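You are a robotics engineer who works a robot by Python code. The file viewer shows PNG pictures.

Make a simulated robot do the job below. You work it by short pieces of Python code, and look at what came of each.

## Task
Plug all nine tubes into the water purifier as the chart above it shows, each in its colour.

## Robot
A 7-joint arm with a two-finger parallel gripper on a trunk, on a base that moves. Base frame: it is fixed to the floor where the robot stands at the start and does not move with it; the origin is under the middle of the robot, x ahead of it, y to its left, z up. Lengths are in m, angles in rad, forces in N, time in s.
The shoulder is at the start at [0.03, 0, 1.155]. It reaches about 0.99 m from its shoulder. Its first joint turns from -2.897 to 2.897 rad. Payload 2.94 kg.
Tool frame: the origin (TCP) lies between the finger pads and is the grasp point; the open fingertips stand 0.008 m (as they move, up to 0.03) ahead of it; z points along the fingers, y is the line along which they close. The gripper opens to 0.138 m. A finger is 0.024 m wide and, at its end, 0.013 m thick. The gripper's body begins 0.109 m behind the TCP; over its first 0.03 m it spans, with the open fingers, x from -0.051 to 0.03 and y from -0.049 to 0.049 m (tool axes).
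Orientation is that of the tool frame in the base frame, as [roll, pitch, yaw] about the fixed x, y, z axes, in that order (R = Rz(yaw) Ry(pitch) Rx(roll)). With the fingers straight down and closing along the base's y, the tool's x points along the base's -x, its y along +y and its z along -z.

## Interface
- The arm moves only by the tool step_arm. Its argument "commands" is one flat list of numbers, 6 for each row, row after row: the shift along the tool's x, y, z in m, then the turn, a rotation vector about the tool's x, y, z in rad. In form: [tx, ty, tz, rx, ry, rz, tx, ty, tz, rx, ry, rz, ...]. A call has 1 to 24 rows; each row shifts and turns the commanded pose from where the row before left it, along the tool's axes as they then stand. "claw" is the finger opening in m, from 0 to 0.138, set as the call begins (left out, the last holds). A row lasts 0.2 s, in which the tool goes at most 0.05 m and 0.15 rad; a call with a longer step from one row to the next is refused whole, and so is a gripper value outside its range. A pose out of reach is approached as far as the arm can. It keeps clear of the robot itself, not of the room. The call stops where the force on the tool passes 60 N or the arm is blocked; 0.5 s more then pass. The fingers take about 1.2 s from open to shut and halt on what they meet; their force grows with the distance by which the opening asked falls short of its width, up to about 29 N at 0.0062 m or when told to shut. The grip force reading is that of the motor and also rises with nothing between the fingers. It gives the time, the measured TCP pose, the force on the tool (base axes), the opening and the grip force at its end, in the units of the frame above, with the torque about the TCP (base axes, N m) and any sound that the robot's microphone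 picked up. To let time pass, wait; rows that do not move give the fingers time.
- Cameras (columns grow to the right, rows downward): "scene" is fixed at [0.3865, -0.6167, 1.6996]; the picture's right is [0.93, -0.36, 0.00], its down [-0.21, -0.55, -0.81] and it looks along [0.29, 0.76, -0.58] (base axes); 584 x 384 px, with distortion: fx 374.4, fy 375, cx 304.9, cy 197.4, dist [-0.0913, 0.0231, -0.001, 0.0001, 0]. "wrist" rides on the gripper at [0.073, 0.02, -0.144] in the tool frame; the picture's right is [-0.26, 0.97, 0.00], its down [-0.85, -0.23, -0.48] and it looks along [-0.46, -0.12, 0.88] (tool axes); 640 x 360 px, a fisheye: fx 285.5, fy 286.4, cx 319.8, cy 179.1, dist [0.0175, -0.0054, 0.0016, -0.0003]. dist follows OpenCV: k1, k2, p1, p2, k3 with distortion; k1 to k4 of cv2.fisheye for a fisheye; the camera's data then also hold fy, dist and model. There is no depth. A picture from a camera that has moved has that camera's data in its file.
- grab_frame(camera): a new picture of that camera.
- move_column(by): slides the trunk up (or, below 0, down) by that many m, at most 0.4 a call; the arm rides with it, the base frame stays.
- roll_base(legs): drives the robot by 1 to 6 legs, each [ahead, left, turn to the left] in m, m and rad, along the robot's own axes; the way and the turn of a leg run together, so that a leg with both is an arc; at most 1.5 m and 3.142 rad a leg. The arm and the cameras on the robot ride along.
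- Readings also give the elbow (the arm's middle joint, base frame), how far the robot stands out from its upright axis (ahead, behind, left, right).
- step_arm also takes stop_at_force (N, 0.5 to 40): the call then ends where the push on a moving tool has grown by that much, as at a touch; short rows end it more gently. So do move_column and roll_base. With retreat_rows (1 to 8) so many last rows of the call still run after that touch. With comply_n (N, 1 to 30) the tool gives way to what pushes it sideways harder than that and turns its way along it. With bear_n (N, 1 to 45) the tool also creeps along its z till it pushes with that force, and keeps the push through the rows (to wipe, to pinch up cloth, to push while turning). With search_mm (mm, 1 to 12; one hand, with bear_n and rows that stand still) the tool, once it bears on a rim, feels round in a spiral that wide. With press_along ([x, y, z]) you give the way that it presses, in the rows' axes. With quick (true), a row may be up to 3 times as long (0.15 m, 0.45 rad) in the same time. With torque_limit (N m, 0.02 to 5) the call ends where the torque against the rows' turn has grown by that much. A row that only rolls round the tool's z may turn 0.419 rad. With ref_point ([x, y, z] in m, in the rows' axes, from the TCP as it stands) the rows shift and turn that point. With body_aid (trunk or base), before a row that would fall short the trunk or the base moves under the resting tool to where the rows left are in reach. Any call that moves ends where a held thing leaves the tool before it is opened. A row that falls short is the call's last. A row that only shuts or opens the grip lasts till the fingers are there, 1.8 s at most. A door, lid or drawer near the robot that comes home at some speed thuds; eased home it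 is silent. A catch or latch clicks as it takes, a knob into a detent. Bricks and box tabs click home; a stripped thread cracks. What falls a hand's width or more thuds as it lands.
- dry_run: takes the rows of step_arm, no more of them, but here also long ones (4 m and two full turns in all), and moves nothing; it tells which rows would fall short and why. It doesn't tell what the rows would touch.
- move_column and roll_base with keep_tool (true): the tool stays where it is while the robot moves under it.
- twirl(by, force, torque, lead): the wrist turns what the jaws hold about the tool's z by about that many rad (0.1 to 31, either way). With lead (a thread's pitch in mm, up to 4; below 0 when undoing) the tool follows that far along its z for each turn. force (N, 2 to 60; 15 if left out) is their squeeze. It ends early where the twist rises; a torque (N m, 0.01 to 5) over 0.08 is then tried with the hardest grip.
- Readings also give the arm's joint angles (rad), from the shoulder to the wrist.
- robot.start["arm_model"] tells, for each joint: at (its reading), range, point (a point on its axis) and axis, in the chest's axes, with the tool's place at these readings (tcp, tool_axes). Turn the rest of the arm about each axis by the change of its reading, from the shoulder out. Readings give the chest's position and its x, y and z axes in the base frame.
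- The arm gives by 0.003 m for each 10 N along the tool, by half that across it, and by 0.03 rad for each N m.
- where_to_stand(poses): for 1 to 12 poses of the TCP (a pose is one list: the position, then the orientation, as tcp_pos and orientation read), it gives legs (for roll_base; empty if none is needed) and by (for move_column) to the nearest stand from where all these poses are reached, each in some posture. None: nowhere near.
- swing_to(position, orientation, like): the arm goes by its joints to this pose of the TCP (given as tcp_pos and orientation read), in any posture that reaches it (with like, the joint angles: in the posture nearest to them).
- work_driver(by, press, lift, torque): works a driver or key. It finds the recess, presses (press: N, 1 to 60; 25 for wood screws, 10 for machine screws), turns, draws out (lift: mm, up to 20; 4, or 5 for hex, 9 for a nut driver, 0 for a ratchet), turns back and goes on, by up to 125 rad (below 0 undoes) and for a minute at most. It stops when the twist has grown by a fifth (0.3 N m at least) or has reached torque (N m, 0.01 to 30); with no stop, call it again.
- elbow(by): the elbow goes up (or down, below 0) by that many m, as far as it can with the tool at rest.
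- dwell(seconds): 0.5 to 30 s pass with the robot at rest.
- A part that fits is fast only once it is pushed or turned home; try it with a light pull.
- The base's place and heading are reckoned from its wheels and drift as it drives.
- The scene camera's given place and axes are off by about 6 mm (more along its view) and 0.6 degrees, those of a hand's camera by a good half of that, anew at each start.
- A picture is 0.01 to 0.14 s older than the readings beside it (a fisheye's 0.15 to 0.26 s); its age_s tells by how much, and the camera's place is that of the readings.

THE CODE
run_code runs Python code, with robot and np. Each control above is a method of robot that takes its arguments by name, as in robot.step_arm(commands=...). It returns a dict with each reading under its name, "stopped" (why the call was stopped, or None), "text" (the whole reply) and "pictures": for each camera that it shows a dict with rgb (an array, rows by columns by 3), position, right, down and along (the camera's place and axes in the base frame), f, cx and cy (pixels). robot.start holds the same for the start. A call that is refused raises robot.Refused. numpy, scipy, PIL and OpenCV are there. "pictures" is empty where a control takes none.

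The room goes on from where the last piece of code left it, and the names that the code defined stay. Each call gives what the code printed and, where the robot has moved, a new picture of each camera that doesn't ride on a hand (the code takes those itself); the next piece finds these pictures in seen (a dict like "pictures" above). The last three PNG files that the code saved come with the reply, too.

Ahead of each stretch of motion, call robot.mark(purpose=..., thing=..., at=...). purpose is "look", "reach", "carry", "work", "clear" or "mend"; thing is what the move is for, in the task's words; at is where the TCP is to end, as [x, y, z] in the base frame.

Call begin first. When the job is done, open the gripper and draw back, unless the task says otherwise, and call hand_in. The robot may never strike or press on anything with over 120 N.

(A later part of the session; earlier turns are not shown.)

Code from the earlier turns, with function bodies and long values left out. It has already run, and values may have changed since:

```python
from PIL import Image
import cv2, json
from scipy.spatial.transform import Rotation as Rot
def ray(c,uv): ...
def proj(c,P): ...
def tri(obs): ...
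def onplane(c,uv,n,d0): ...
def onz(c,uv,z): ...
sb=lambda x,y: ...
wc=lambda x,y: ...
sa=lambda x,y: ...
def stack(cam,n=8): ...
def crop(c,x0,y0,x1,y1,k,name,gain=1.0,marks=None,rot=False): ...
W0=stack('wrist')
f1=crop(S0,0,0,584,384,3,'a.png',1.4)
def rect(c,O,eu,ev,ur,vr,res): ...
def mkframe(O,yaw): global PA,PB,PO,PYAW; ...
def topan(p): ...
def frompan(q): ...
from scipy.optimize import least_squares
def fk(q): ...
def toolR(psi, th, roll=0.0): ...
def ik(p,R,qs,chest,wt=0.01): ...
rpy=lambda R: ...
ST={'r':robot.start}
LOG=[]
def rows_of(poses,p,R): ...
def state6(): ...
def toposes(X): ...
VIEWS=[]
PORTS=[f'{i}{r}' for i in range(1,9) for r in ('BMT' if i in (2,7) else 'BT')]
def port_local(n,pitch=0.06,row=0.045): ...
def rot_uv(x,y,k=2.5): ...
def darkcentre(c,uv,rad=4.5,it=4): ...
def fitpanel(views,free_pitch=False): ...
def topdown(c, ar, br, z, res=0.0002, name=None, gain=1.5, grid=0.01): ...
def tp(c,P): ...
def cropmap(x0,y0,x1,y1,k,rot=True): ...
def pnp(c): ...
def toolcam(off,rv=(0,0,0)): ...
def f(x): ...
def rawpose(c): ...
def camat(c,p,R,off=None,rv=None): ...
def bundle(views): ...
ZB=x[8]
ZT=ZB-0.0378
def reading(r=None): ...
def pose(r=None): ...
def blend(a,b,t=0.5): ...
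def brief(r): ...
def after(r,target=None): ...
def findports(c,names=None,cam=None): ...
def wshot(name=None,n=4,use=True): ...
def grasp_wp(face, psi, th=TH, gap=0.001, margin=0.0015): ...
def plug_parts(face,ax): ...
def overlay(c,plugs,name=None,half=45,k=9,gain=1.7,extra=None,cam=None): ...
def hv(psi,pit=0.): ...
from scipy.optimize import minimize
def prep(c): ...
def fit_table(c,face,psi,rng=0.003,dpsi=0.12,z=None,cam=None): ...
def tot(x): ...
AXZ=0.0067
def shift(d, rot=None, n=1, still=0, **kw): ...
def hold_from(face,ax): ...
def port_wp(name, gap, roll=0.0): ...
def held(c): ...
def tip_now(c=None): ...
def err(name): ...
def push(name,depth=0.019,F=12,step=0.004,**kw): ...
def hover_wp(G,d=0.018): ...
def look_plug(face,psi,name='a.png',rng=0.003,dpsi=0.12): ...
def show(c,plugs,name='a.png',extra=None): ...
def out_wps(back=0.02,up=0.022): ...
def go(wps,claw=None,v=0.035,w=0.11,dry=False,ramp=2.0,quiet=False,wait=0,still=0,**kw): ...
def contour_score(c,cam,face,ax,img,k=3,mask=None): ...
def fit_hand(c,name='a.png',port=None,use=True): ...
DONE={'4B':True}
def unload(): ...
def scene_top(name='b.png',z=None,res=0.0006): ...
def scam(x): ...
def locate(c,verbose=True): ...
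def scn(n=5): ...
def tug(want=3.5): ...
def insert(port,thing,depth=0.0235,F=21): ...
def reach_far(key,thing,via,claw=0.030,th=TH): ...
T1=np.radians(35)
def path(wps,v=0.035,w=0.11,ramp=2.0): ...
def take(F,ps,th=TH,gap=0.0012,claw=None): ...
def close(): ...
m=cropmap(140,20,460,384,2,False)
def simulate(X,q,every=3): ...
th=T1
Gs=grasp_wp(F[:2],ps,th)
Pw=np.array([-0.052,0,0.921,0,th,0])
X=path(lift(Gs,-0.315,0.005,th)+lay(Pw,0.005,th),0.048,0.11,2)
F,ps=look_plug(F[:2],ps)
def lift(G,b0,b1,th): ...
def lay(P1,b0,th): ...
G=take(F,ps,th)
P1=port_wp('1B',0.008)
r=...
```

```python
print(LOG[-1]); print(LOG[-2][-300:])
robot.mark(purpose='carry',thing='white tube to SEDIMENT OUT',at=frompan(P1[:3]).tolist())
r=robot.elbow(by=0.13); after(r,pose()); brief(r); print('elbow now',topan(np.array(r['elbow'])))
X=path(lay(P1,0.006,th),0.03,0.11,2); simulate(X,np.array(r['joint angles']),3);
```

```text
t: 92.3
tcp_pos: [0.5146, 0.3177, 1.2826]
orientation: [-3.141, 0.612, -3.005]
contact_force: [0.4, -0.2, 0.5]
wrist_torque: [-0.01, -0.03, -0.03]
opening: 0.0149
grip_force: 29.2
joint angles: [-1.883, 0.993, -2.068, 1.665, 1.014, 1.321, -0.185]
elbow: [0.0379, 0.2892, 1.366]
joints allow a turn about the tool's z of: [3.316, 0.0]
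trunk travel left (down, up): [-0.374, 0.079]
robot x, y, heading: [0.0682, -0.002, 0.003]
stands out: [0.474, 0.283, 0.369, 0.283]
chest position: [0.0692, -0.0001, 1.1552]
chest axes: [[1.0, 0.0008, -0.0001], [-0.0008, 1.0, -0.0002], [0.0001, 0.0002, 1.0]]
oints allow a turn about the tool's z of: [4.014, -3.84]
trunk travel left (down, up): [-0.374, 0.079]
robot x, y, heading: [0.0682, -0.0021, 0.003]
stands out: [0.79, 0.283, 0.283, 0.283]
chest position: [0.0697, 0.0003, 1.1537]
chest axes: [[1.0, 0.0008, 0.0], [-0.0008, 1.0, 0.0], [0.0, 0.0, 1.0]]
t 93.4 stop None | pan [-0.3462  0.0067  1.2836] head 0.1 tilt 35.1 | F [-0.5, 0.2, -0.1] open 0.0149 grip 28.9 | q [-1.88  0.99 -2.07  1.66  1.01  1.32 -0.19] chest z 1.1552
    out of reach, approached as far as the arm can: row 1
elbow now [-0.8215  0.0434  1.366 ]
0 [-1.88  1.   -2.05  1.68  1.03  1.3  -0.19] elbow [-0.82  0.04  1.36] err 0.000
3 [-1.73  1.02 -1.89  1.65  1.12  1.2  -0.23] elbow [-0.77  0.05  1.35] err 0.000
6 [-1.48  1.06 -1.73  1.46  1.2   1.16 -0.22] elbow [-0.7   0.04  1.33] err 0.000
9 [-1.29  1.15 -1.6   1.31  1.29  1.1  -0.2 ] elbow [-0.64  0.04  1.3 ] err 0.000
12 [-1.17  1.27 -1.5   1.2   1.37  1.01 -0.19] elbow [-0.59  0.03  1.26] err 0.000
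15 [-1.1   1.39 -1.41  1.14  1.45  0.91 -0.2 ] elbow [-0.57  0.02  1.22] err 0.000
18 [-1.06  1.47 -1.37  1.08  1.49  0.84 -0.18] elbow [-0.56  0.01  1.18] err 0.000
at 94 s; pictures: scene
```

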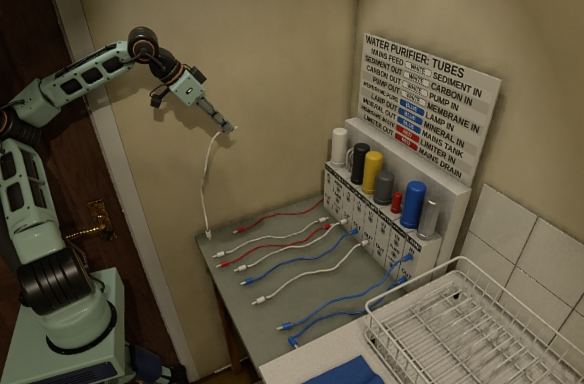

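```python
print(r['text'])
print(robot.dry_run(commands=[0,0,0,0,0,-0.3])['text'])
go(lay(P1,0.006,th),v=0.03,dry=True)
q=np.array(r['joint angles']); ch=np.array(r['chest position']); p,R=pose()
for zt in (1.30,1.366,1.40,1.44,1.48,1.505):
    def f(z):
        a,B,pts=fk(z); return np.r_[(a+ch-p)*30,Rot.from_matrix(B@R.T).as_rotvec()*6,(pts[3][2]+ch[2]-zt)*10]
    q=least_squares(f,q).x; print(zt,q.round(2),topan(fk(q)[2][3]+ch).round(3))
c=scn(3); crop(c,0,0,300,384,3,'a.png',2.2)
print('frame foot',topan(onz(c,[f1(598,1140),f1(565,1148)],0.0)),'wall/table',topan(onz(c,[f1(620,690),f1(950,588)],ZT)))
crop(W0,240,0,420,90,6,'b.png',2.0);
```

```text
t: 93.4
tcp_pos: [0.5137, 0.3176, 1.2836]
orientation: [3.141, 0.613, -3.004]
contact_force: [-0.5, 0.2, -0.1]
wrist_torque: [-0.02, -0.05, -0.02]
opening: 0.0149
grip_force: 28.9
joint angles: [-1.885, 0.991, -2.068, 1.665, 1.014, 1.321, -0.187]
elbow: [0.0379, 0.2892, 1.366]
out of reach, approached as far as the arm can: row 1
trunk travel left (down, up): [-0.374, 0.079]
robot x, y, heading: [0.0682, -0.0021, 0.003]
stands out: [0.474, 0.283, 0.368, 0.283]
chest position: [0.0692, -0.0003, 1.1552]
chest axes: [[1.0, 0.0008, 0.0], [-0.0008, 1.0, 0.0], [0.0, 0.0, 1.0]]
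every row is in reach
19 rows; every row is in reach
1.3 [-1.72  1.22 -2.24  1.67  1.27  1.57 -0.3 ] [-0.778  0.079  1.3  ]
1.366 [-1.89  0.99 -2.06  1.67  1.01  1.32 -0.19] [-0.823  0.041  1.366]
1.4 [-1.97  0.86 -1.98  1.67  0.85  1.2  -0.09] [-0.838  0.012  1.4  ]
1.44 [-2.06  0.69 -1.87  1.67  0.62  1.07  0.06] [-0.845 -0.034  1.44 ]
1.48 [-2.16  0.46 -1.74  1.67  0.28  0.97  0.31] [-0.837 -0.097  1.48 ]
1.505 [-2.21  0.24 -1.58  1.67 -0.09  0.94  0.59] [-0.811 -0.161  1.505]
frame foot [[-0.6086  0.1086  0.    ]
 [-0.659   0.1196  0.    ]] wall/table [[-0.4229  0.1063  0.8603]
 [ 0.0102  0.0965  0.8603]]
at 94 s; pictures: scene, a.png, b.png
```

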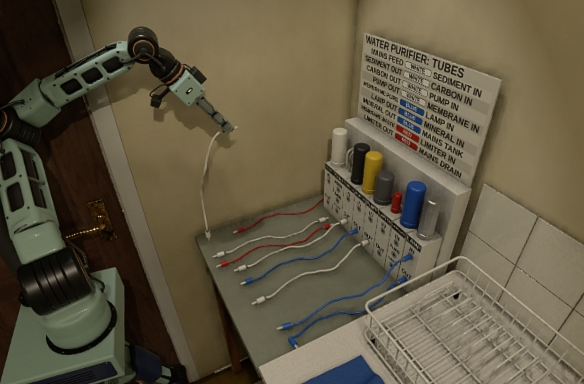

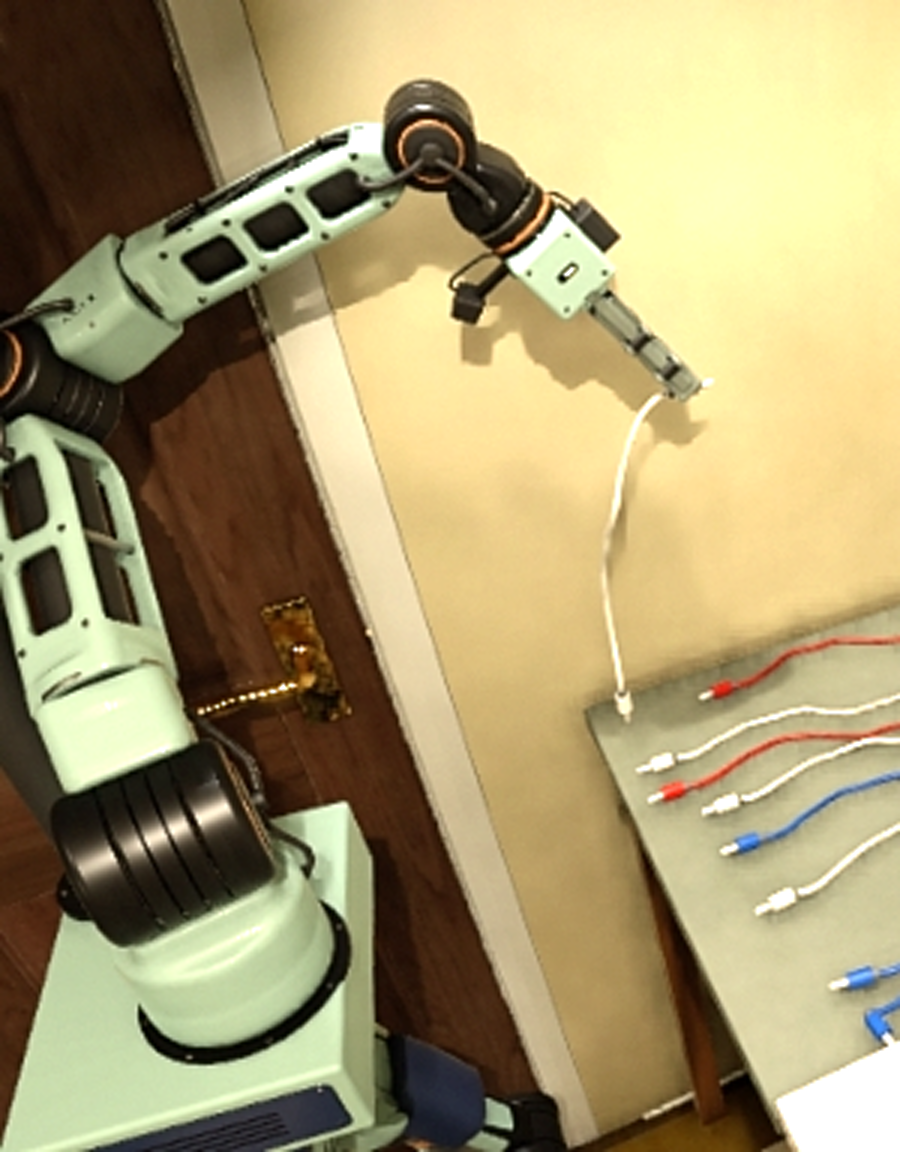

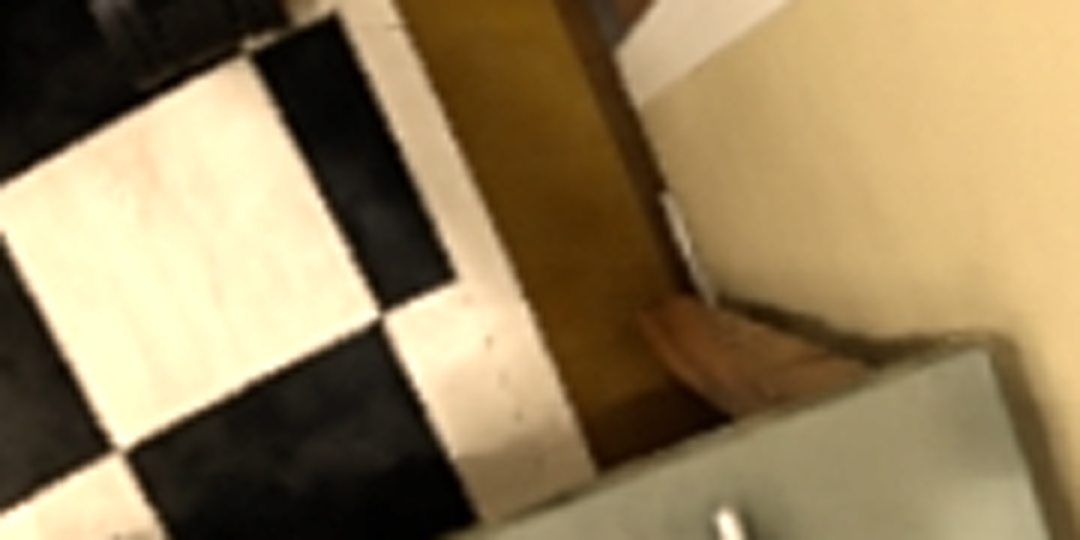

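```python
qa=np.array(r['joint angles'])
def nullsol(p,R,q,zt):
    def f(z):
        a,B,pts=fk(z); return np.r_[(a+ch-p)*30,Rot.from_matrix(B@R.T).as_rotvec()*6,(pts[3][2]+ch[2]-zt)*10]
    return least_squares(f,q).x
def trace(qa,qb):
    for t in np.linspace(0,1,7):
        a,B,pts=fk(qa+(qb-qa)*t); print('%.2f'%t,topan(a+ch).round(3),'head %.0f tilt %.0f'%(np.degrees(np.arctan2(-B[0,1],B[1,1])-PYAW),np.degrees(np.arccos(-B[2,2]))),'elbow',topan(pts[3]+ch).round(3),'wrist',topan(pts[5]+ch).round(3))
q=qa
for zt in (1.40,1.44,1.48,1.495): q=nullsol(p,R,q,zt)
trace(qa,q); print(q); simulate(X,q,3)
qg,e=ik(frompan([-0.335,0.006,1.28]),toolR(PYAW,th),np.array([-0.9,0.1,-0.1,1.6,-0.4,1.0,0.8]),ch); print(qg,e); trace(qa,qg)
```

```text
0.00 [-0.346  0.006  1.284] head 0 tilt 35 elbow [-0.822  0.041  1.366] wrist [-0.502  0.006  1.507]
0.17 [-0.35  -0.007  1.28 ] head -3 tilt 33 elbow [-0.831  0.017  1.395] wrist [-0.499  0.     1.508]
0.33 [-0.354 -0.016  1.277] head -4 tilt 32 elbow [-0.837 -0.009  1.421] wrist [-0.496 -0.003  1.508]
0.50 [-0.354 -0.019  1.275] head -5 tilt 31 elbow [-0.839 -0.038  1.444] wrist [-0.495 -0.003  1.507]
0.67 [-0.353 -0.017  1.275] head -4 tilt 32 elbow [-0.838 -0.068  1.464] wrist [-0.496 -0.002  1.506]
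0.83 [-0.35  -0.009  1.277] head -3 tilt 33 elbow [-0.834 -0.099  1.481] wrist [-0.498  0.002  1.505]
1.00 [-0.346  0.007  1.282] head 0 tilt 35 elbow [-0.826 -0.131  1.495] wrist [-0.502  0.006  1.505]
[-2.1936  0.3444 -1.6604  1.6701  0.086   0.9435  0.4591]
0 [-2.16  0.35 -1.63  1.68  0.09  0.92  0.46] elbow [-0.82 -0.13  1.49] err 0.000
3 [-1.76  0.43 -1.33  1.65  0.24  0.81  0.33] elbow [-0.78 -0.09  1.48] err 0.000
6 [-1.38  0.59 -1.1   1.46  0.42  0.8   0.18] elbow [-0.7  -0.06  1.44] err 0.000
9 [-1.15  0.76 -0.95  1.31  0.55  0.76  0.11] elbow [-0.64 -0.04  1.4 ] err 0.000
12 [-1.01  0.92 -0.85  1.2   0.62  0.69  0.08] elbow [-0.59 -0.04  1.35] err 0.000
15 [-0.93  1.07 -0.78  1.14  0.68  0.58  0.06] elbow [-0.55 -0.03  1.31] err 0.000
18 [-0.88  1.18 -0.74  1.08  0.71  0.53  0.07] elbow [-0.53 -0.04  1.27] err 0.000
[-0.8594  0.0469 -0.029   1.6507 -0.4497  0.999   0.8542] 1.051062822596496e-05
0.00 [-0.346  0.006  1.284] head 0 tilt 35 elbow [-0.822  0.041  1.366] wrist [-0.502  0.006  1.507]
0.17 [-0.329 -0.051  1.189] head -9 tilt 21 elbow [-0.768  0.011  1.401] wrist [-0.421 -0.022  1.443]
0.33 [-0.336 -0.078  1.129] head -12 tilt 13 elbow [-0.729 -0.03   1.432] wrist [-0.38  -0.036  1.394]
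0.50 [-0.342 -0.078  1.109] head -11 tilt 11 elbow [-0.709 -0.079  1.459] wrist [-0.37  -0.034  1.375]
0.67 [-0.34  -0.06   1.127] head -8 tilt 13 elbow [-0.707 -0.13   1.483] wrist [-0.385 -0.021  1.392]
0.83 [-0.333 -0.03   1.185] head -4 tilt 20 elbow [-0.725 -0.178  1.501] wrist [-0.425 -0.007  1.44 ]
1.00 [-0.335  0.006  1.28 ] head 0 tilt 35 elbow [-0.761 -0.219  1.513] wrist [-0.491  0.006  1.503]
at 94 s; pictures: none, as the robot has not moved
```

```python
robot.mark(purpose='mend',thing='elbow away from the door',at=p.tolist())
try:
    r=robot.swing_to(position=p.tolist(),orientation=rpy(R).tolist(),like=q.tolist()); after(r,(p,R)); brief(r); print('elbow',topan(np.array(r['elbow'])),r['stands out'])
    simulate(path(lay(P1,0.006,th),0.03,0.11,2),np.array(r['joint angles']),6)
except robot.Refused as e: print('refused',e)
```

```text
refused it found no way there; nothing moved
at 94 s; pictures: scene
```

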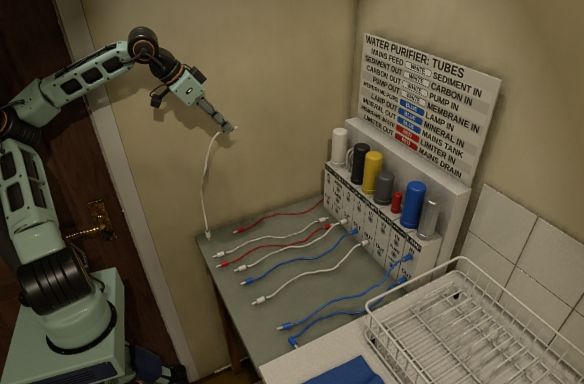

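```python
robot.mark(purpose='mend',thing='elbow away from the door',at=frompan([-0.30,-0.10,1.285]).tolist())
r=go([(-0.335,-0.05,1.285,0,th),(-0.30,-0.10,1.285,0,th)],v=0.03,ramp=-5); print('elbow',topan(np.array(r['elbow'])),r['stands out'],[l for l in r['text'].split('\n') if 'allow' in l])
r=robot.elbow(by=0.08); after(r,pose()); brief(r); print('elbow',topan(np.array(r['elbow'])),r['stands out'])
```

```text
t 96.4 stop None | pan [-0.301  -0.1019  1.2835] head 0.1 tilt 35.1 | F [-0.3, 0.0, -0.3] open 0.0149 grip 28.5 | q [-1.73  0.84 -2.02  1.72  1.    1.23 -0.42] chest z 1.1544
elbow [-0.7747  0.0099  1.4038] [0.533, 0.283, 0.332, 0.283] ["joints allow a turn about the tool's z of: [3.491, -1.396]"]
t 97.7 stop None | pan [-0.3009 -0.1022  1.284 ] head 0.1 tilt 35.2 | F [0.3, -0.6, -0.1] open 0.0149 grip 29.1 | q [-1.85  0.65 -1.93  1.73  0.76  1.06 -0.27] chest z 1.1549
    out of reach, approached as far as the arm can: row 1
elbow [-0.8013 -0.0418  1.4491] [0.533, 0.283, 0.283, 0.283]
at 98 s; pictures: scene
```

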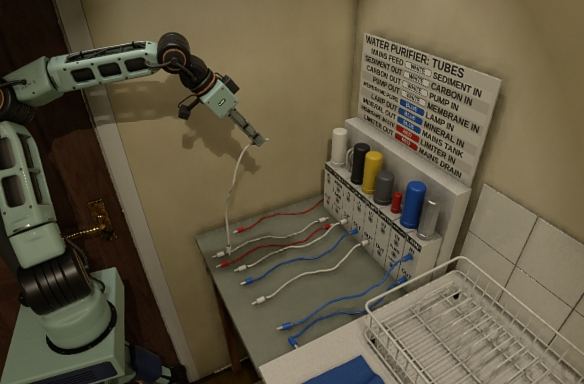

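```python
t15=np.radians(14)
X1=path([(-0.29,-0.04,1.29,0,t15)],0.03,0.08,-5); q=simulate(X1,np.array(r['joint angles']),3)
pp,RR=toposes(X1)[-1]
for zt in (1.47,1.49,1.505): q=nullsol(pp,RR,q,zt); print(zt,q.round(2),topan(fk(q)[2][3]+ch).round(3))
```

```text
0 [-1.84  0.65 -1.91  1.71  0.75  1.08 -0.25] elbow [-0.8  -0.04  1.45] err 0.000
3 [-1.67  0.65 -1.77  1.52  0.72  1.28 -0.17] elbow [-0.76 -0.04  1.45] err 0.000
6 [-1.41  0.69 -1.58  1.23  0.75  1.55 -0.08] elbow [-0.7  -0.04  1.43] err 0.000
8 [-1.34  0.71 -1.54  1.15  0.76  1.62 -0.05] elbow [-0.68 -0.04  1.43] err 0.000
1.47 [-1.2   0.46 -0.99  1.15  0.34  1.48  0.18] [-0.689 -0.113  1.47 ]
1.49 [-0.58  0.32  0.    1.15 -0.1   1.45  0.45] [-0.668 -0.189  1.486]
1.505 [-0.58  0.32  0.    1.16 -0.11  1.44  0.45] [-0.67  -0.19   1.487]
at 98 s; pictures: none, as the robot has not moved
```

```python
r=go([(-0.29,-0.04,1.29,0,t15)],v=0.03,w=0.08,ramp=-5); print('elbow',topan(np.array(r['elbow'])))
r=robot.elbow(by=0.06); after(r,pose()); brief(r); print('elbow',topan(np.array(r['elbow'])),r['stands out'])
c=scn(1); crop(c,140,20,460,384,2,'a.png',1.5);
```

```text
t 101.5 stop None | pan [-0.2889 -0.0388  1.2914] head 0.0 tilt 14.3 | F [-0.6, -0.4, 0.2] open 0.0149 grip 29.0 | q [-1.34  0.69 -1.51  1.14  0.74  1.61 -0.04] chest z 1.1549
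elbow [-0.6874 -0.0477  1.4326]
t 103.4 stop None | pan [-0.2886 -0.0391  1.2916] head -0.1 tilt 14.0 | F [-0.4, -0.5, -0.2] open 0.0149 grip 28.6 | q [-1.06  0.4  -0.74  1.14  0.2   1.46  0.26] chest z 1.1544
elbow [-0.6833 -0.1333  1.4785] [0.529, 0.283, 0.328, 0.283]
at 104 s; pictures: scene, a.png
```

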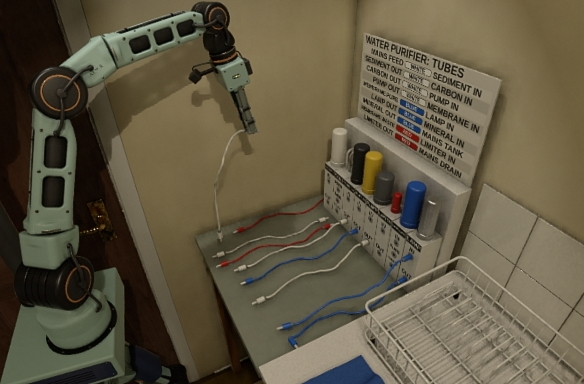

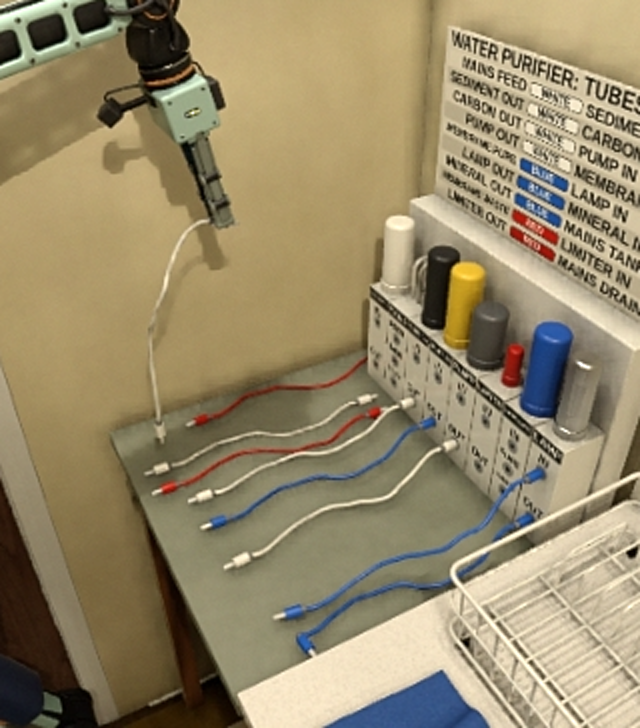

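```python
for b in (-0.025,-0.04,-0.055): print(topan(onplane(c,[m(161,443)],PB,PO@PB+b)).round(3).tolist())
d=np.radians
W=[(-0.318,0.004,1.262,0,t15),(-0.30,0.006,1.232,0,t15),(-0.215,0.005,1.198,0,d(20)),(-0.125,0.003,1.125,0,d(30)),(-0.072,0.001,1.02,0,th),P1+[-0.004,0,0.008,0,0,0],P1]
X=path(W,0.028,0.11,2); simulate(X,np.array(ST['r']['joint angles']),4);
```

```text
[[-0.409, -0.025, 0.906]]
[[-0.412, -0.04, 0.919]]
[[-0.415, -0.055, 0.933]]
0 [-1.09  0.39 -0.74  1.15  0.19  1.46  0.28] elbow [-0.69 -0.14  1.48] err 0.000
4 [-1.14  0.44 -0.71  1.27  0.2   1.3   0.34] elbow [-0.69 -0.12  1.47] err 0.000
8 [-1.    0.62 -0.69  1.15  0.28  1.11  0.27] elbow [-0.63 -0.09  1.43] err 0.000
12 [-0.93  0.78 -0.65  1.17  0.33  0.79  0.24] elbow [-0.59 -0.07  1.39] err 0.000
16 [-0.86  0.97 -0.6   1.15  0.38  0.57  0.23] elbow [-0.55 -0.06  1.34] err 0.000
20 [-0.81  1.12 -0.55  1.08  0.41  0.48  0.23] elbow [-0.52 -0.06  1.28] err 0.000
at 104 s; pictures: none, as the robot has not moved
```

```python
robot.mark(purpose='carry',thing='white tube to SEDIMENT OUT',at=frompan(P1[:3]).tolist())
r=go(W,v=0.028,still=2); print('elbow',topan(np.array(r['elbow'])))
c=wshot(); fit_hand(c,port='1B'); sc_=scene_top(res=0.0008)
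```

```text
t 108.4 stop None | pan [-0.0521 -0.0002  0.9203] head -0.2 tilt 34.7 | F [1.1, -0.8, -0.5] open 0.0149 grip 28.6 | q [-0.81  1.13 -0.56  1.08  0.43  0.48  0.23] chest z 1.1552
    mean force: [-0.07, 0.11, -0.58]
elbow [-0.5243 -0.0554  1.2843]
located by 7 ports, shift mm [ 1.2 -0.7 -0.8] deg [-0.05 -0.01 -0.03] rms px 0.06
in-hand change: up -0.9 side -0.1 mm, pitch 0.6 yaw -1.2 deg, along -0.4; score 279; tip moved mm [-0.4 -0.8 -0.6]
tip rel. port mm [-9.4393 -2.4334 -4.6419]
at 108 s; pictures: scene, a.png, b.png
```

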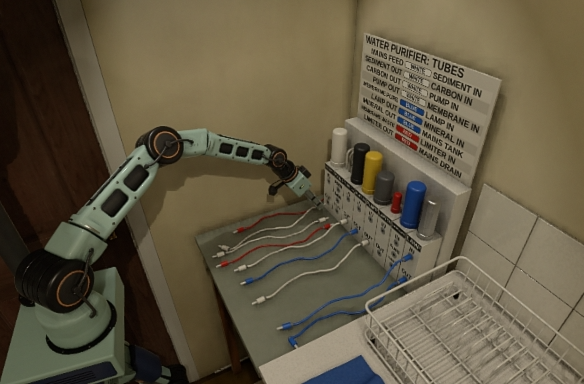

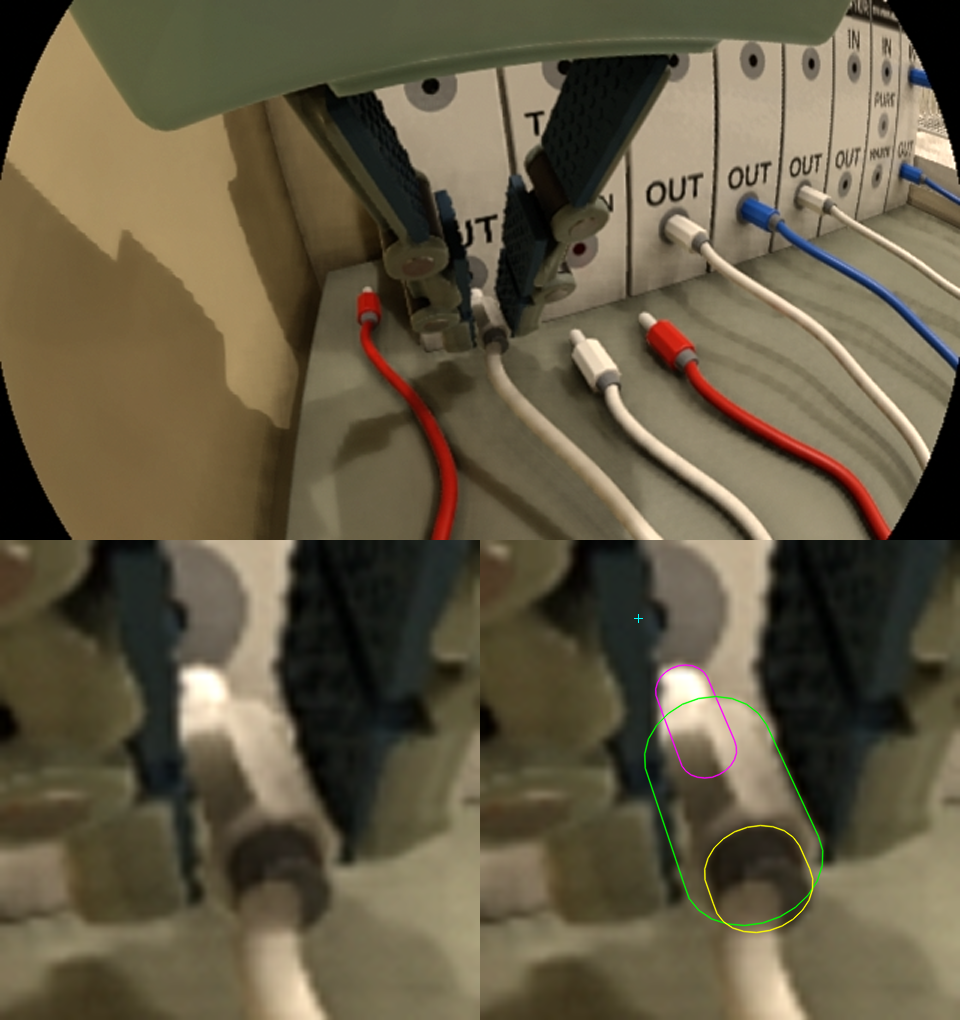

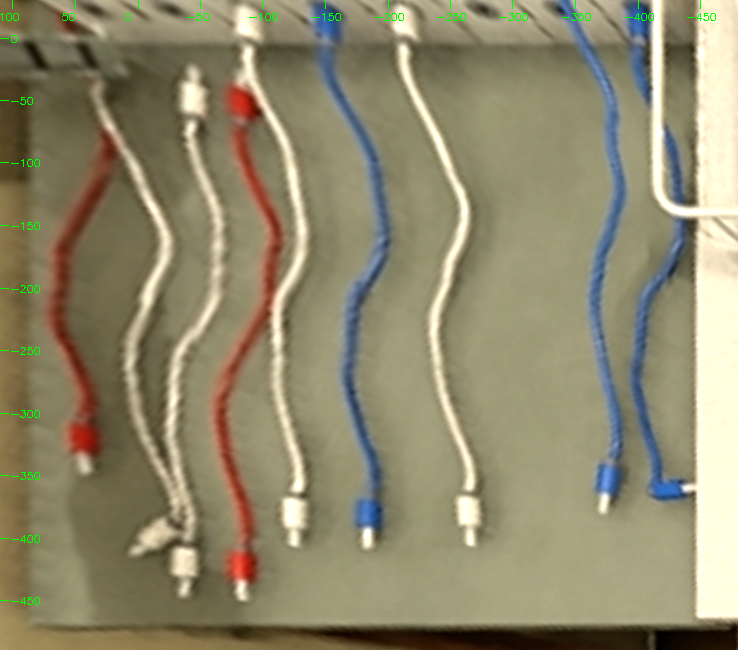

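```python
if insert('1B','white tube into SEDIMENT OUT'):
    F,ps=reach_far('W1','white tube',[(-0.075,-0.035,0.935,0,T1)],claw=0.028,th=T1); print('elbow',topan(np.array(ST['r']['elbow'])))
    sc_=scene_top(res=0.0007)
```

```text
t 111.1 stop stopped in row 9: the force on the tool changed by as much as was asked; the commanded pose now lies on the row's line, as far along as the tool got | pan [-0.0275  0.0016  0.9261] head -0.1 tilt 33.6 | F [-6.2, -2.1, 2.7] open 0.0149 grip 28.6 | q [-0.75  1.21 -0.57  0.87  0.41  0.61  0.26] chest z 1.1556
    heard: snap / stopped in row 9: the force on the tool changed by as much as was asked; the commanded pose now lies on the row's line, as far along as the tool got
tip rel. port mm [14.2385  0.5735  1.3311] torque [0.04, 0.02, 0.07]
t 111.7 stop None | pan [-0.0278  0.0014  0.9257] head -0.1 tilt 34.2 | F [4.8, 1.8, 2.3] open 0.0149 grip 29.1 | q [-0.76  1.2  -0.57  0.9   0.41  0.58  0.26] chest z 1.1548
pull 5.0 N after 5.5 mm asked, hand moved 0.3 mm
t 114.0 stop None | pan [-0.0751 -0.044   0.907 ] head -0.0 tilt 34.1 | F [0.4, 0.4, 0.4] open 0.0277 grip 0.0 | q [-0.76  1.03 -0.47  1.29  0.42  0.35  0.12] chest z 1.1548
    mean force: [-0.1, -0.08, -0.66]
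located by 6 ports, shift mm [1.  0.1 0.4] deg [-0.04 -0.06 -0.06] rms px 0.06
plug [-0.0409 -0.0446  0.867 ] heading -1.2 score 324
elbow [-0.527  -0.075   1.3161]
at 114 s; pictures: scene, a.png, b.png
```

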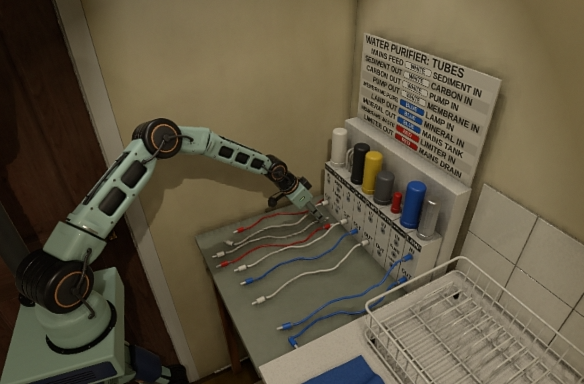

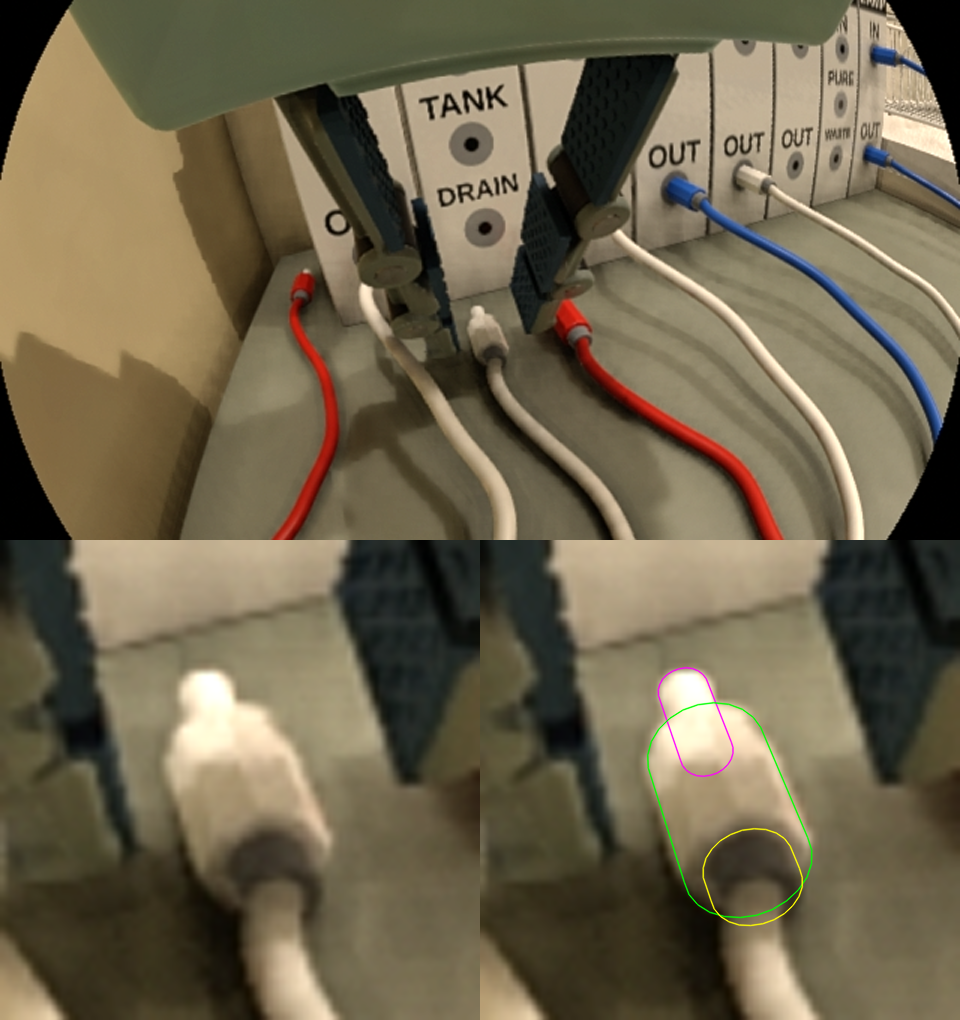

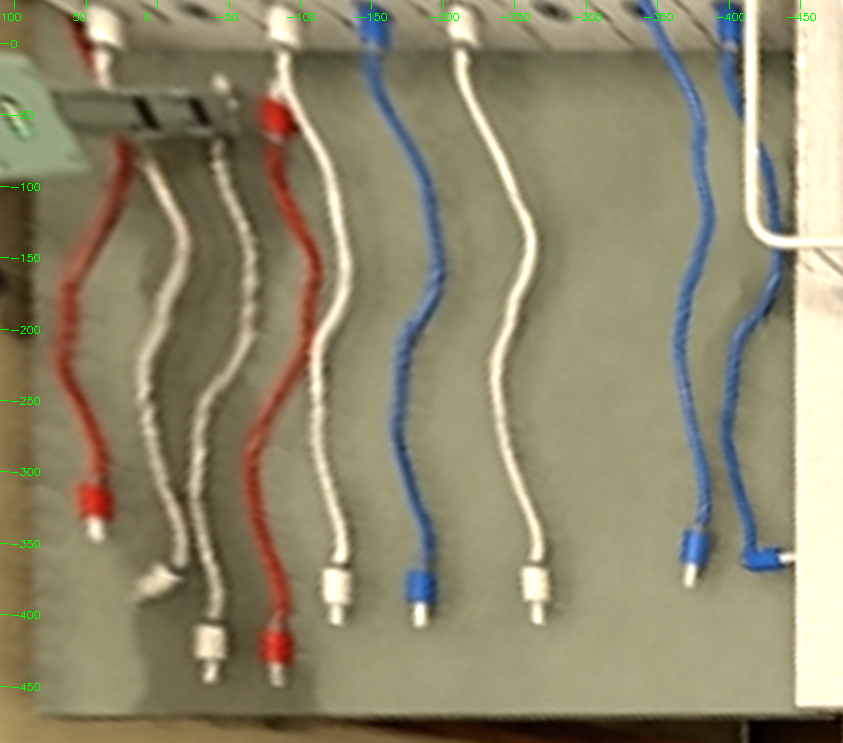

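```python
G=take(F,ps,T1,claw=0.024); P1=port_wp('1T',0.008)
if close():
    robot.mark(purpose='carry',thing='white tube to SEDIMENT IN',at=frompan(P1[:3]).tolist())
    r=go([(G[0]-0.004,G[1],G[2]+0.055,0,T1),(-0.066,-0.015,1.0,0,T1),P1],v=0.025,still=2); print('elbow',topan(np.array(r['elbow'])))
    c=wshot(); fit_hand(c,port='1T')
```

```text
t 115.1 stop None | pan [-0.0699 -0.0443  0.8936] head -1.4 tilt 35.2 | F [0.4, -0.1, 0.5] open 0.0236 grip 0.0 | q [-0.77  1.08 -0.5   1.26  0.43  0.33  0.16] chest z 1.1548
in hand [-0.0082  0.      0.0377] plug pitch in hand 35.1
closed 0.0148 28.3 [-1.0, -0.2, -0.2]
t 117.7 stop None | pan [-0.054  -0.0007  1.0159] head -0.0 tilt 35.2 | F [0.3, 0.0, 0.1] open 0.0148 grip 29.6 | q [-0.82  0.99 -0.58  1.06  0.36  0.62  0.24] chest z 1.1548
    mean force: [0.33, -0.02, -0.26]
elbow [-0.5425 -0.0661  1.331 ]
located by 10 ports, shift mm [ 0.7  0.1 -0.5] deg [0.04 0.05 0.  ] rms px 0.05
in-hand change: up -0.9 side -0.3 mm, pitch 1.1 yaw -3.7 deg, along -0.2; score 255; tip moved mm [-0.3 -2.3 -0.3]
tip rel. port mm [-9.3246 -3.0408  1.3088]
at 118 s; pictures: scene, a.png
```

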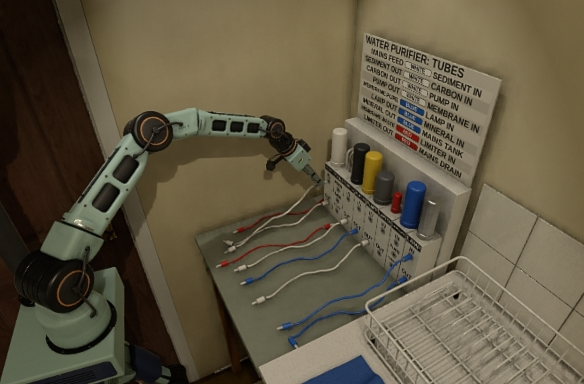

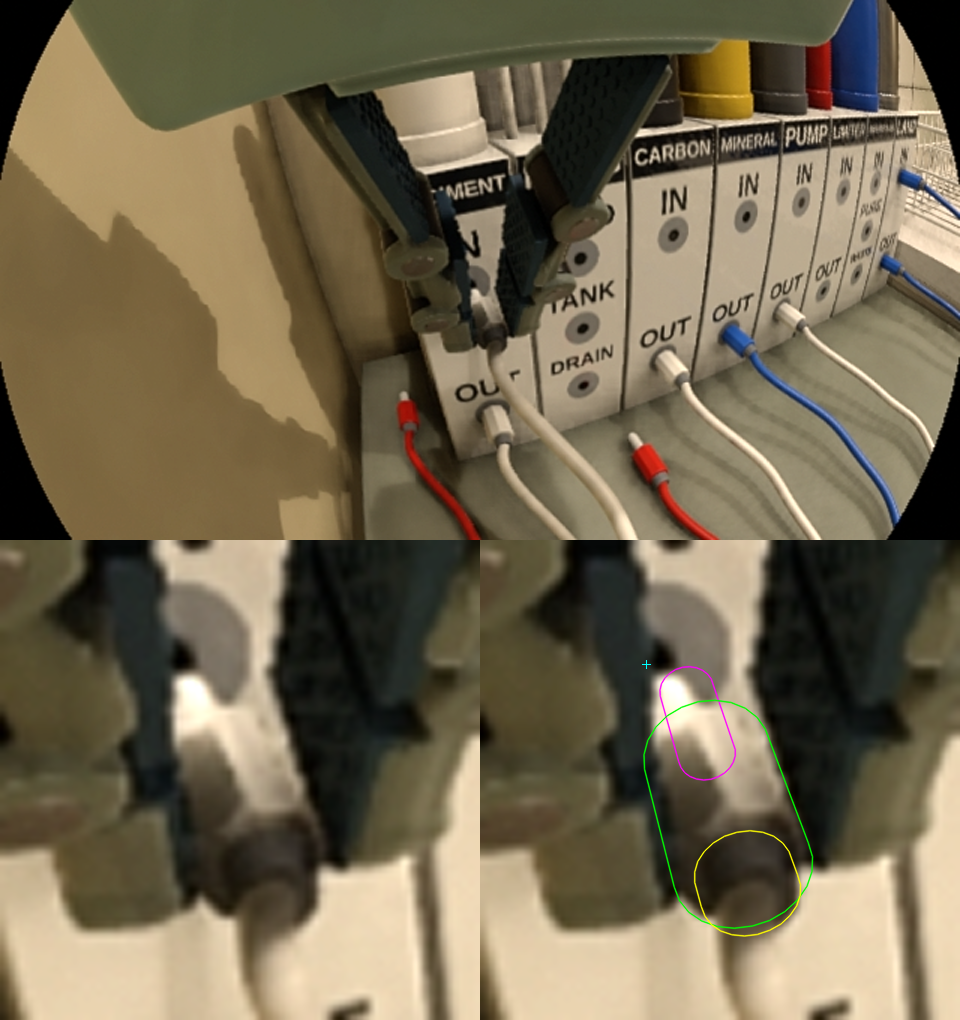

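```python
def fit_hand(c,name='a.png',port=None,use=True):
    cam=c['cam']; img=prep(c); p,R=c['p'],c['Rt']; f0,a0=ST['face0'],ST['ax0']; up=np.cross(a0,[0,1,0.])
    mask=cv2.convexHull(proj(cam,p+np.array([(-0.012,0.0062,-0.03),(-0.012,0.0062,0.0295),(0.012,0.0062,0.0295),(0.012,0.03,0.0295),(0.012,0.03,-0.03)])@R.T).astype(np.float32))[:,0]
    def mod(x):
        ax=a0+up*x[1]*0.04+np.array([0,-0.005,0]); ax/=np.linalg.norm(ax)
        return f0-0.016*a0+up*x[0]*1e-3+a0*x[2]*1e-3+np.array([0,-0.0002,0])+0.016*ax,ax
    def f(x):
        fa,ax=mod(x); return -contour_score(c,cam,p+R@fa,R@ax,img,mask=mask)+1.5*x[0]**2+3*x[1]**2+4*x[2]**2
    cands=sorted((f([a,b,0]),a,b) for a in np.arange(-3,3.1,0.75) for b in np.arange(-4,4.1,1))[:3]
    best=min((minimize(f,[a,b,0],method='Nelder-Mead',options=dict(initial_simplex=np.array([a,b,0])+np.vstack([np.zeros(3),0.5*np.eye(3)]),xatol=0.05,fatol=0.05)) for _,a,b in cands),key=lambda r:r.fun)
    fa,ax=mod(best.x); x=best.x
    print('in-hand change: up %.1f mm, pitch %.1f deg, along %.1f; score %d'%(x[0],x[1]*2.3,x[2],-best.fun))
    if use: ST['face'],ST['ax']=fa,ax
    show(c,[(p+R@fa,R@ax)],name,extra=None if port is None else [frompan(port_local(port)+[0,0,ZB])])
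    if port: print('tip rel. port mm',err(port)*1000)
_hold=hold_from
def hold_from(face,ax):
    _hold(face,ax); ST['face0'],ST['ax0']=ST['face'].copy(),ST['ax'].copy()
ST['face0']=np.array([-0.0082,0,0.0377]); ST['ax0']=np.array([-np.cos(d(35.1)),0,np.sin(d(35.1))])
fit_hand(c,port='1T')
```

```text
in-hand change: up -0.8 mm, pitch -0.1 deg, along -0.0; score 245
tip rel. port mm [-9.1074 -1.0795  0.6832]
at 118 s; pictures: a.png
```

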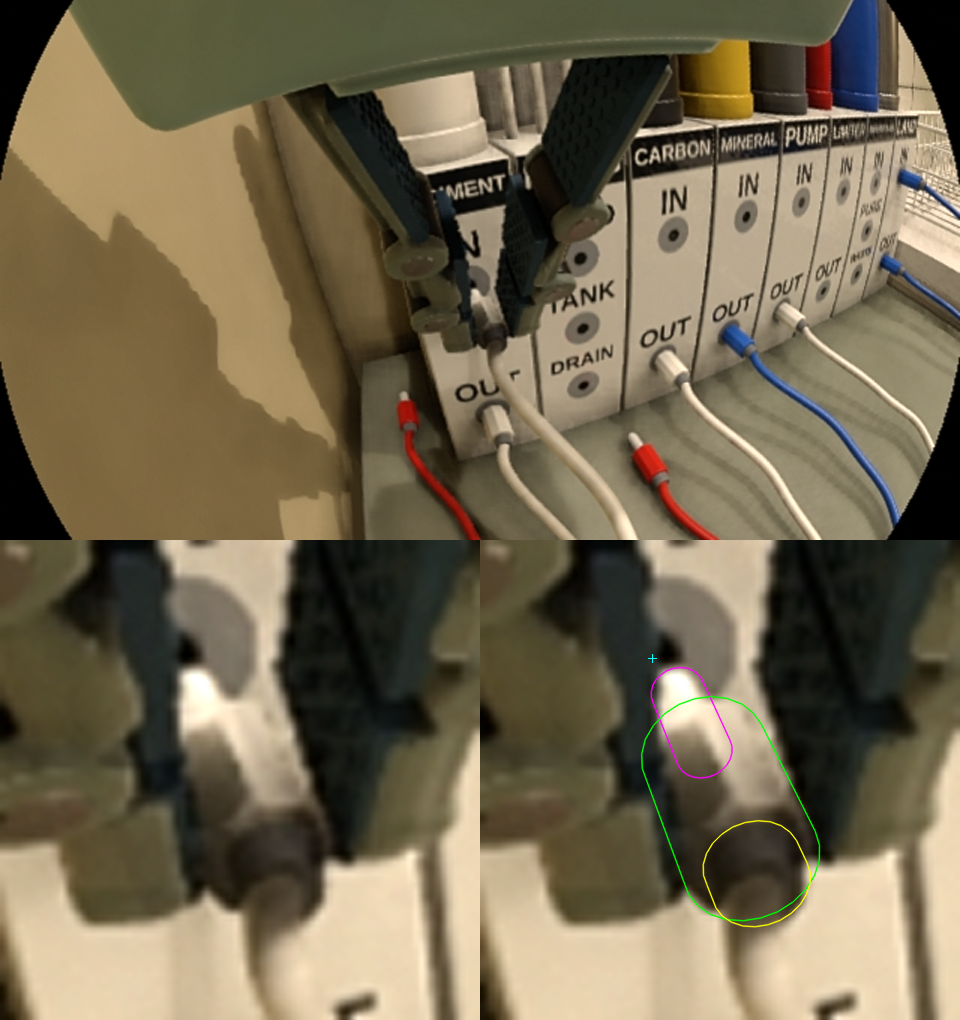

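```python
T2=d(32)
if insert('1T','white tube into SEDIMENT IN'):
    F,ps=reach_far('R2','red tube',[(-0.07,-0.055,1.04,0,T1),(-0.08,-0.084,0.98,0,T2)],claw=0.025,th=T2); print('elbow',topan(np.array(ST['r']['elbow'])))
```

```text
t 119.8 stop None | pan [-0.0296 -0.0005  1.0154] head -0.1 tilt 33.9 | F [-17.3, -4.5, 2.7] open 0.0148 grip 28.7 | q [-0.74  1.09 -0.57  0.84  0.36  0.75  0.26] chest z 1.1557
    heard: snap
tip rel. port mm [14.2065 -1.071  -0.6115] torque [-0.12, 0.47, -0.03]
t 120.5 stop None | pan [-0.029  -0.      1.0138] head 0.0 tilt 35.3 | F [3.5, 0.3, 2.2] open 0.0148 grip 28.8 | q [-0.77  1.06 -0.57  0.92  0.36  0.68  0.26] chest z 1.1559
pull 3.5 N after 11.7 mm asked, hand moved -0.6 mm
t 123.3 stop None | pan [-0.0787 -0.0837  0.9107] head 0.4 tilt 31.6 | F [0.0, -0.1, 0.8] open 0.0248 grip 0.1 | q [-0.68  0.99 -0.43  1.32  0.46  0.38 -0.  ] chest z 1.1544
    mean force: [0.38, -0.34, -0.19]
located by 3 ports, shift mm [-0.1 -0.1  0. ] deg [ 0.03  0.   -0.01] rms px 0.04
plug [-0.0444 -0.0821  0.867 ] heading -1.0 score 351
elbow [-0.5199 -0.1027  1.3258]
at 123 s; pictures: scene, a.png
```

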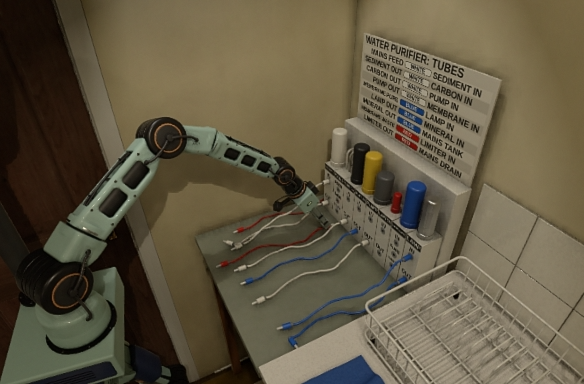

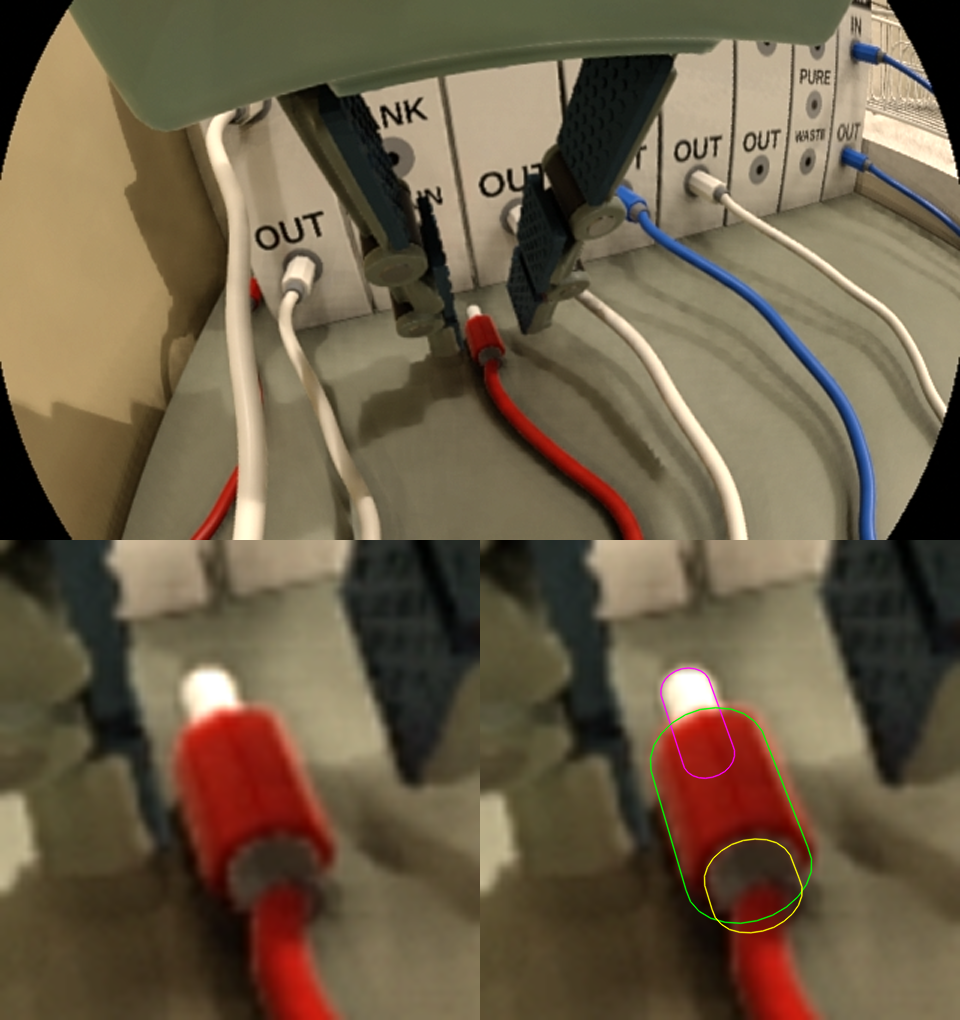

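```python
# templates of the printed labels, from earlier close views
RES=0.0004
LAB={k:port_local(k)+[0,0,0.0205] for k in PORTS}
for i in range(1,9): LAB[f'{i}H']=port_local(f'{i}T')+[0,0,0.045]
def patch(c,cam,k,hw,hh):
    im=rect({**cam,'rgb':c['rgb']},frompan(LAB[k]+[0,0,ZB]),-PB,[0,0,-1.],(-hw,hw+RES/2),(-hh,hh+RES/2),RES); return im.astype(np.float32).mean(2)
def inview(cam,k,hw=0.026,hh=0.012):
    uv=proj(cam,[frompan(LAB[k]+[0,y,ZB+z]) for y in (-hw,hw) for z in (-hh,hh)]); return (uv>3).all() and (uv[:,0]<636).all() and (uv[:,1]<356).all()
good=[v for v in VIEWS if len(v.get('ports',{}))>=5 and 'cam' in v]
HWL,HHL=0.0216,0.0088
def ncc(a,b): a=a-a.mean(); b=b-b.mean(); return (a*b).sum()/np.sqrt((a*a).sum()*(b*b).sum()+1e-9)
TPL={}
for k in LAB:
    ps_=[patch(v,v['cam'],k,HWL,HHL) for v in good if inview(v['cam'],k)]; ps_=[p_ for p_ in ps_ if p_.std()>12]
    M=np.array([[ncc(a,b) for a in ps_] for b in ps_]); i=int((M>0.9).sum(1).argmax()); sel=[(p_-p_.mean())/p_.std() for p_,s_ in zip(ps_,M[i]) if s_>0.9]
    TPL[k]=np.mean(sel,0).astype(np.float32); 
tiles=[np.clip(TPL[k]*45+150,0,255).astype(np.uint8) for k in LAB]; tiles+= [tiles[0]*0]*(27-len(tiles))
Image.fromarray(np.vstack([np.hstack(tiles[i*9:i*9+9]) for i in range(3)])).save('b.png')
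def findlabels(c,cam):
    out={}
    for k in LAB:
        if not inview(cam,k): continue
        S_=cv2.matchTemplate(patch(c,cam,k,HWL+0.0048,HHL+0.0048),TPL[k],cv2.TM_CCOEFF_NORMED); _,mx,_,(x,y)=cv2.minMaxLoc(S_)
        if mx<0.88 or not(0<x<S_.shape[1]-1 and 0<y<S_.shape[0]-1): continue
        sub=lambda a,b,c_:0.5*(a-c_)/(a-2*b+c_)
        dx=(x+sub(*S_[y,x-1:x+2])-(S_.shape[1]-1)/2)*RES; dy=(y+sub(*S_[y-1:y+2,x])-(S_.shape[0]-1)/2)*RES
        out['L'+k]=proj(cam,frompan(LAB[k]+[0,-dx,ZB-dy]))[0]
    return out
_pl=port_local
def port_local(n,*a): return LAB[n[1:]].copy() if n[0]=='L' else _pl(n,*a)
def wshot(name=None,n=4,use=True):
    c=stack('wrist',n); c['tcp'],c['R']=reading(); c['open']=ST['r']['opening']; VIEWS.append(c)
    cam=camat(c,*rawpose(c)); c['ports']={**findports(c,[k for k in PORTS if not DONE.get(k)]),**findlabels(c,cam)}; locate(c)
    if use: ST['est']=(c['p'],c['Rt']) if len(c['ports'])>=2 else blend(ST['est'],(c['p'],c['Rt']))
    if name: Image.fromarray(cv2.resize(np.clip(c['rgb']*1.4,0,255).astype(np.uint8),None,fx=2.2,fy=2.2,interpolation=cv2.INTER_CUBIC)[::-1,::-1]).save(name)
    return c
c=wshot(); print(list(c['ports'])); F,ps,_=fit_table(c,F[:2],ps,rng=0.0015,z=ZT+AXZ); print(F,ps)
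G=take(F,ps,T2); P1=port_wp('2B',0.008)
if close():
    robot.mark(purpose='carry',thing='red tube to MAINS DRAIN',at=frompan(P1[:3]).tolist())
    r=go([(G[0]+0.003,G[1]+0.008,G[2]+0.017,0,T2),P1],v=0.018,still=2)
    c=wshot(); fit_hand(c,port='2B')
```

```text
located by 9 ports, shift mm [ 0.5 -0.7 -0.1] deg [0.04 0.03 0.  ] rms px 0.07
['6B', '7B', '7M', 'L1B', 'L5B', 'L6B', 'L7B', 'L7M', 'L8T']
[-0.0442 -0.0827  0.867 ] -0.01727688957069461
t 124.3 stop None | pan [-0.0716 -0.0807  0.8929] head -0.7 tilt 32.0 | F [-0.3, 0.1, -1.1] open 0.0248 grip 0.1 | q [-0.68  1.04 -0.45  1.28  0.46  0.37  0.04] chest z 1.1544
in hand [-0.0093  0.      0.0364] plug pitch in hand 32.0
closed 0.0147 29.1 [-0.3, -1.1, -0.2]
t 126.6 stop None | pan [-0.0516 -0.0584  0.9252] head -0.2 tilt 32.3 | F [-0.6, 0.2, -0.2] open 0.0147 grip 28.8 | q [-0.7   1.06 -0.49  1.14  0.44  0.49  0.09] chest z 1.1544
    mean force: [-0.35, 0.32, 0.1]
located by 13 ports, shift mm [ 0.8  0.1 -0.9] deg [ 0.07  0.09 -0.04] rms px 0.09
in-hand change: up -0.9 mm, pitch -1.7 deg, along -0.5; score 243
tip rel. port mm [-7.8204  0.4619 -1.556 ]
at 127 s; pictures: scene, b.png, a.png
```

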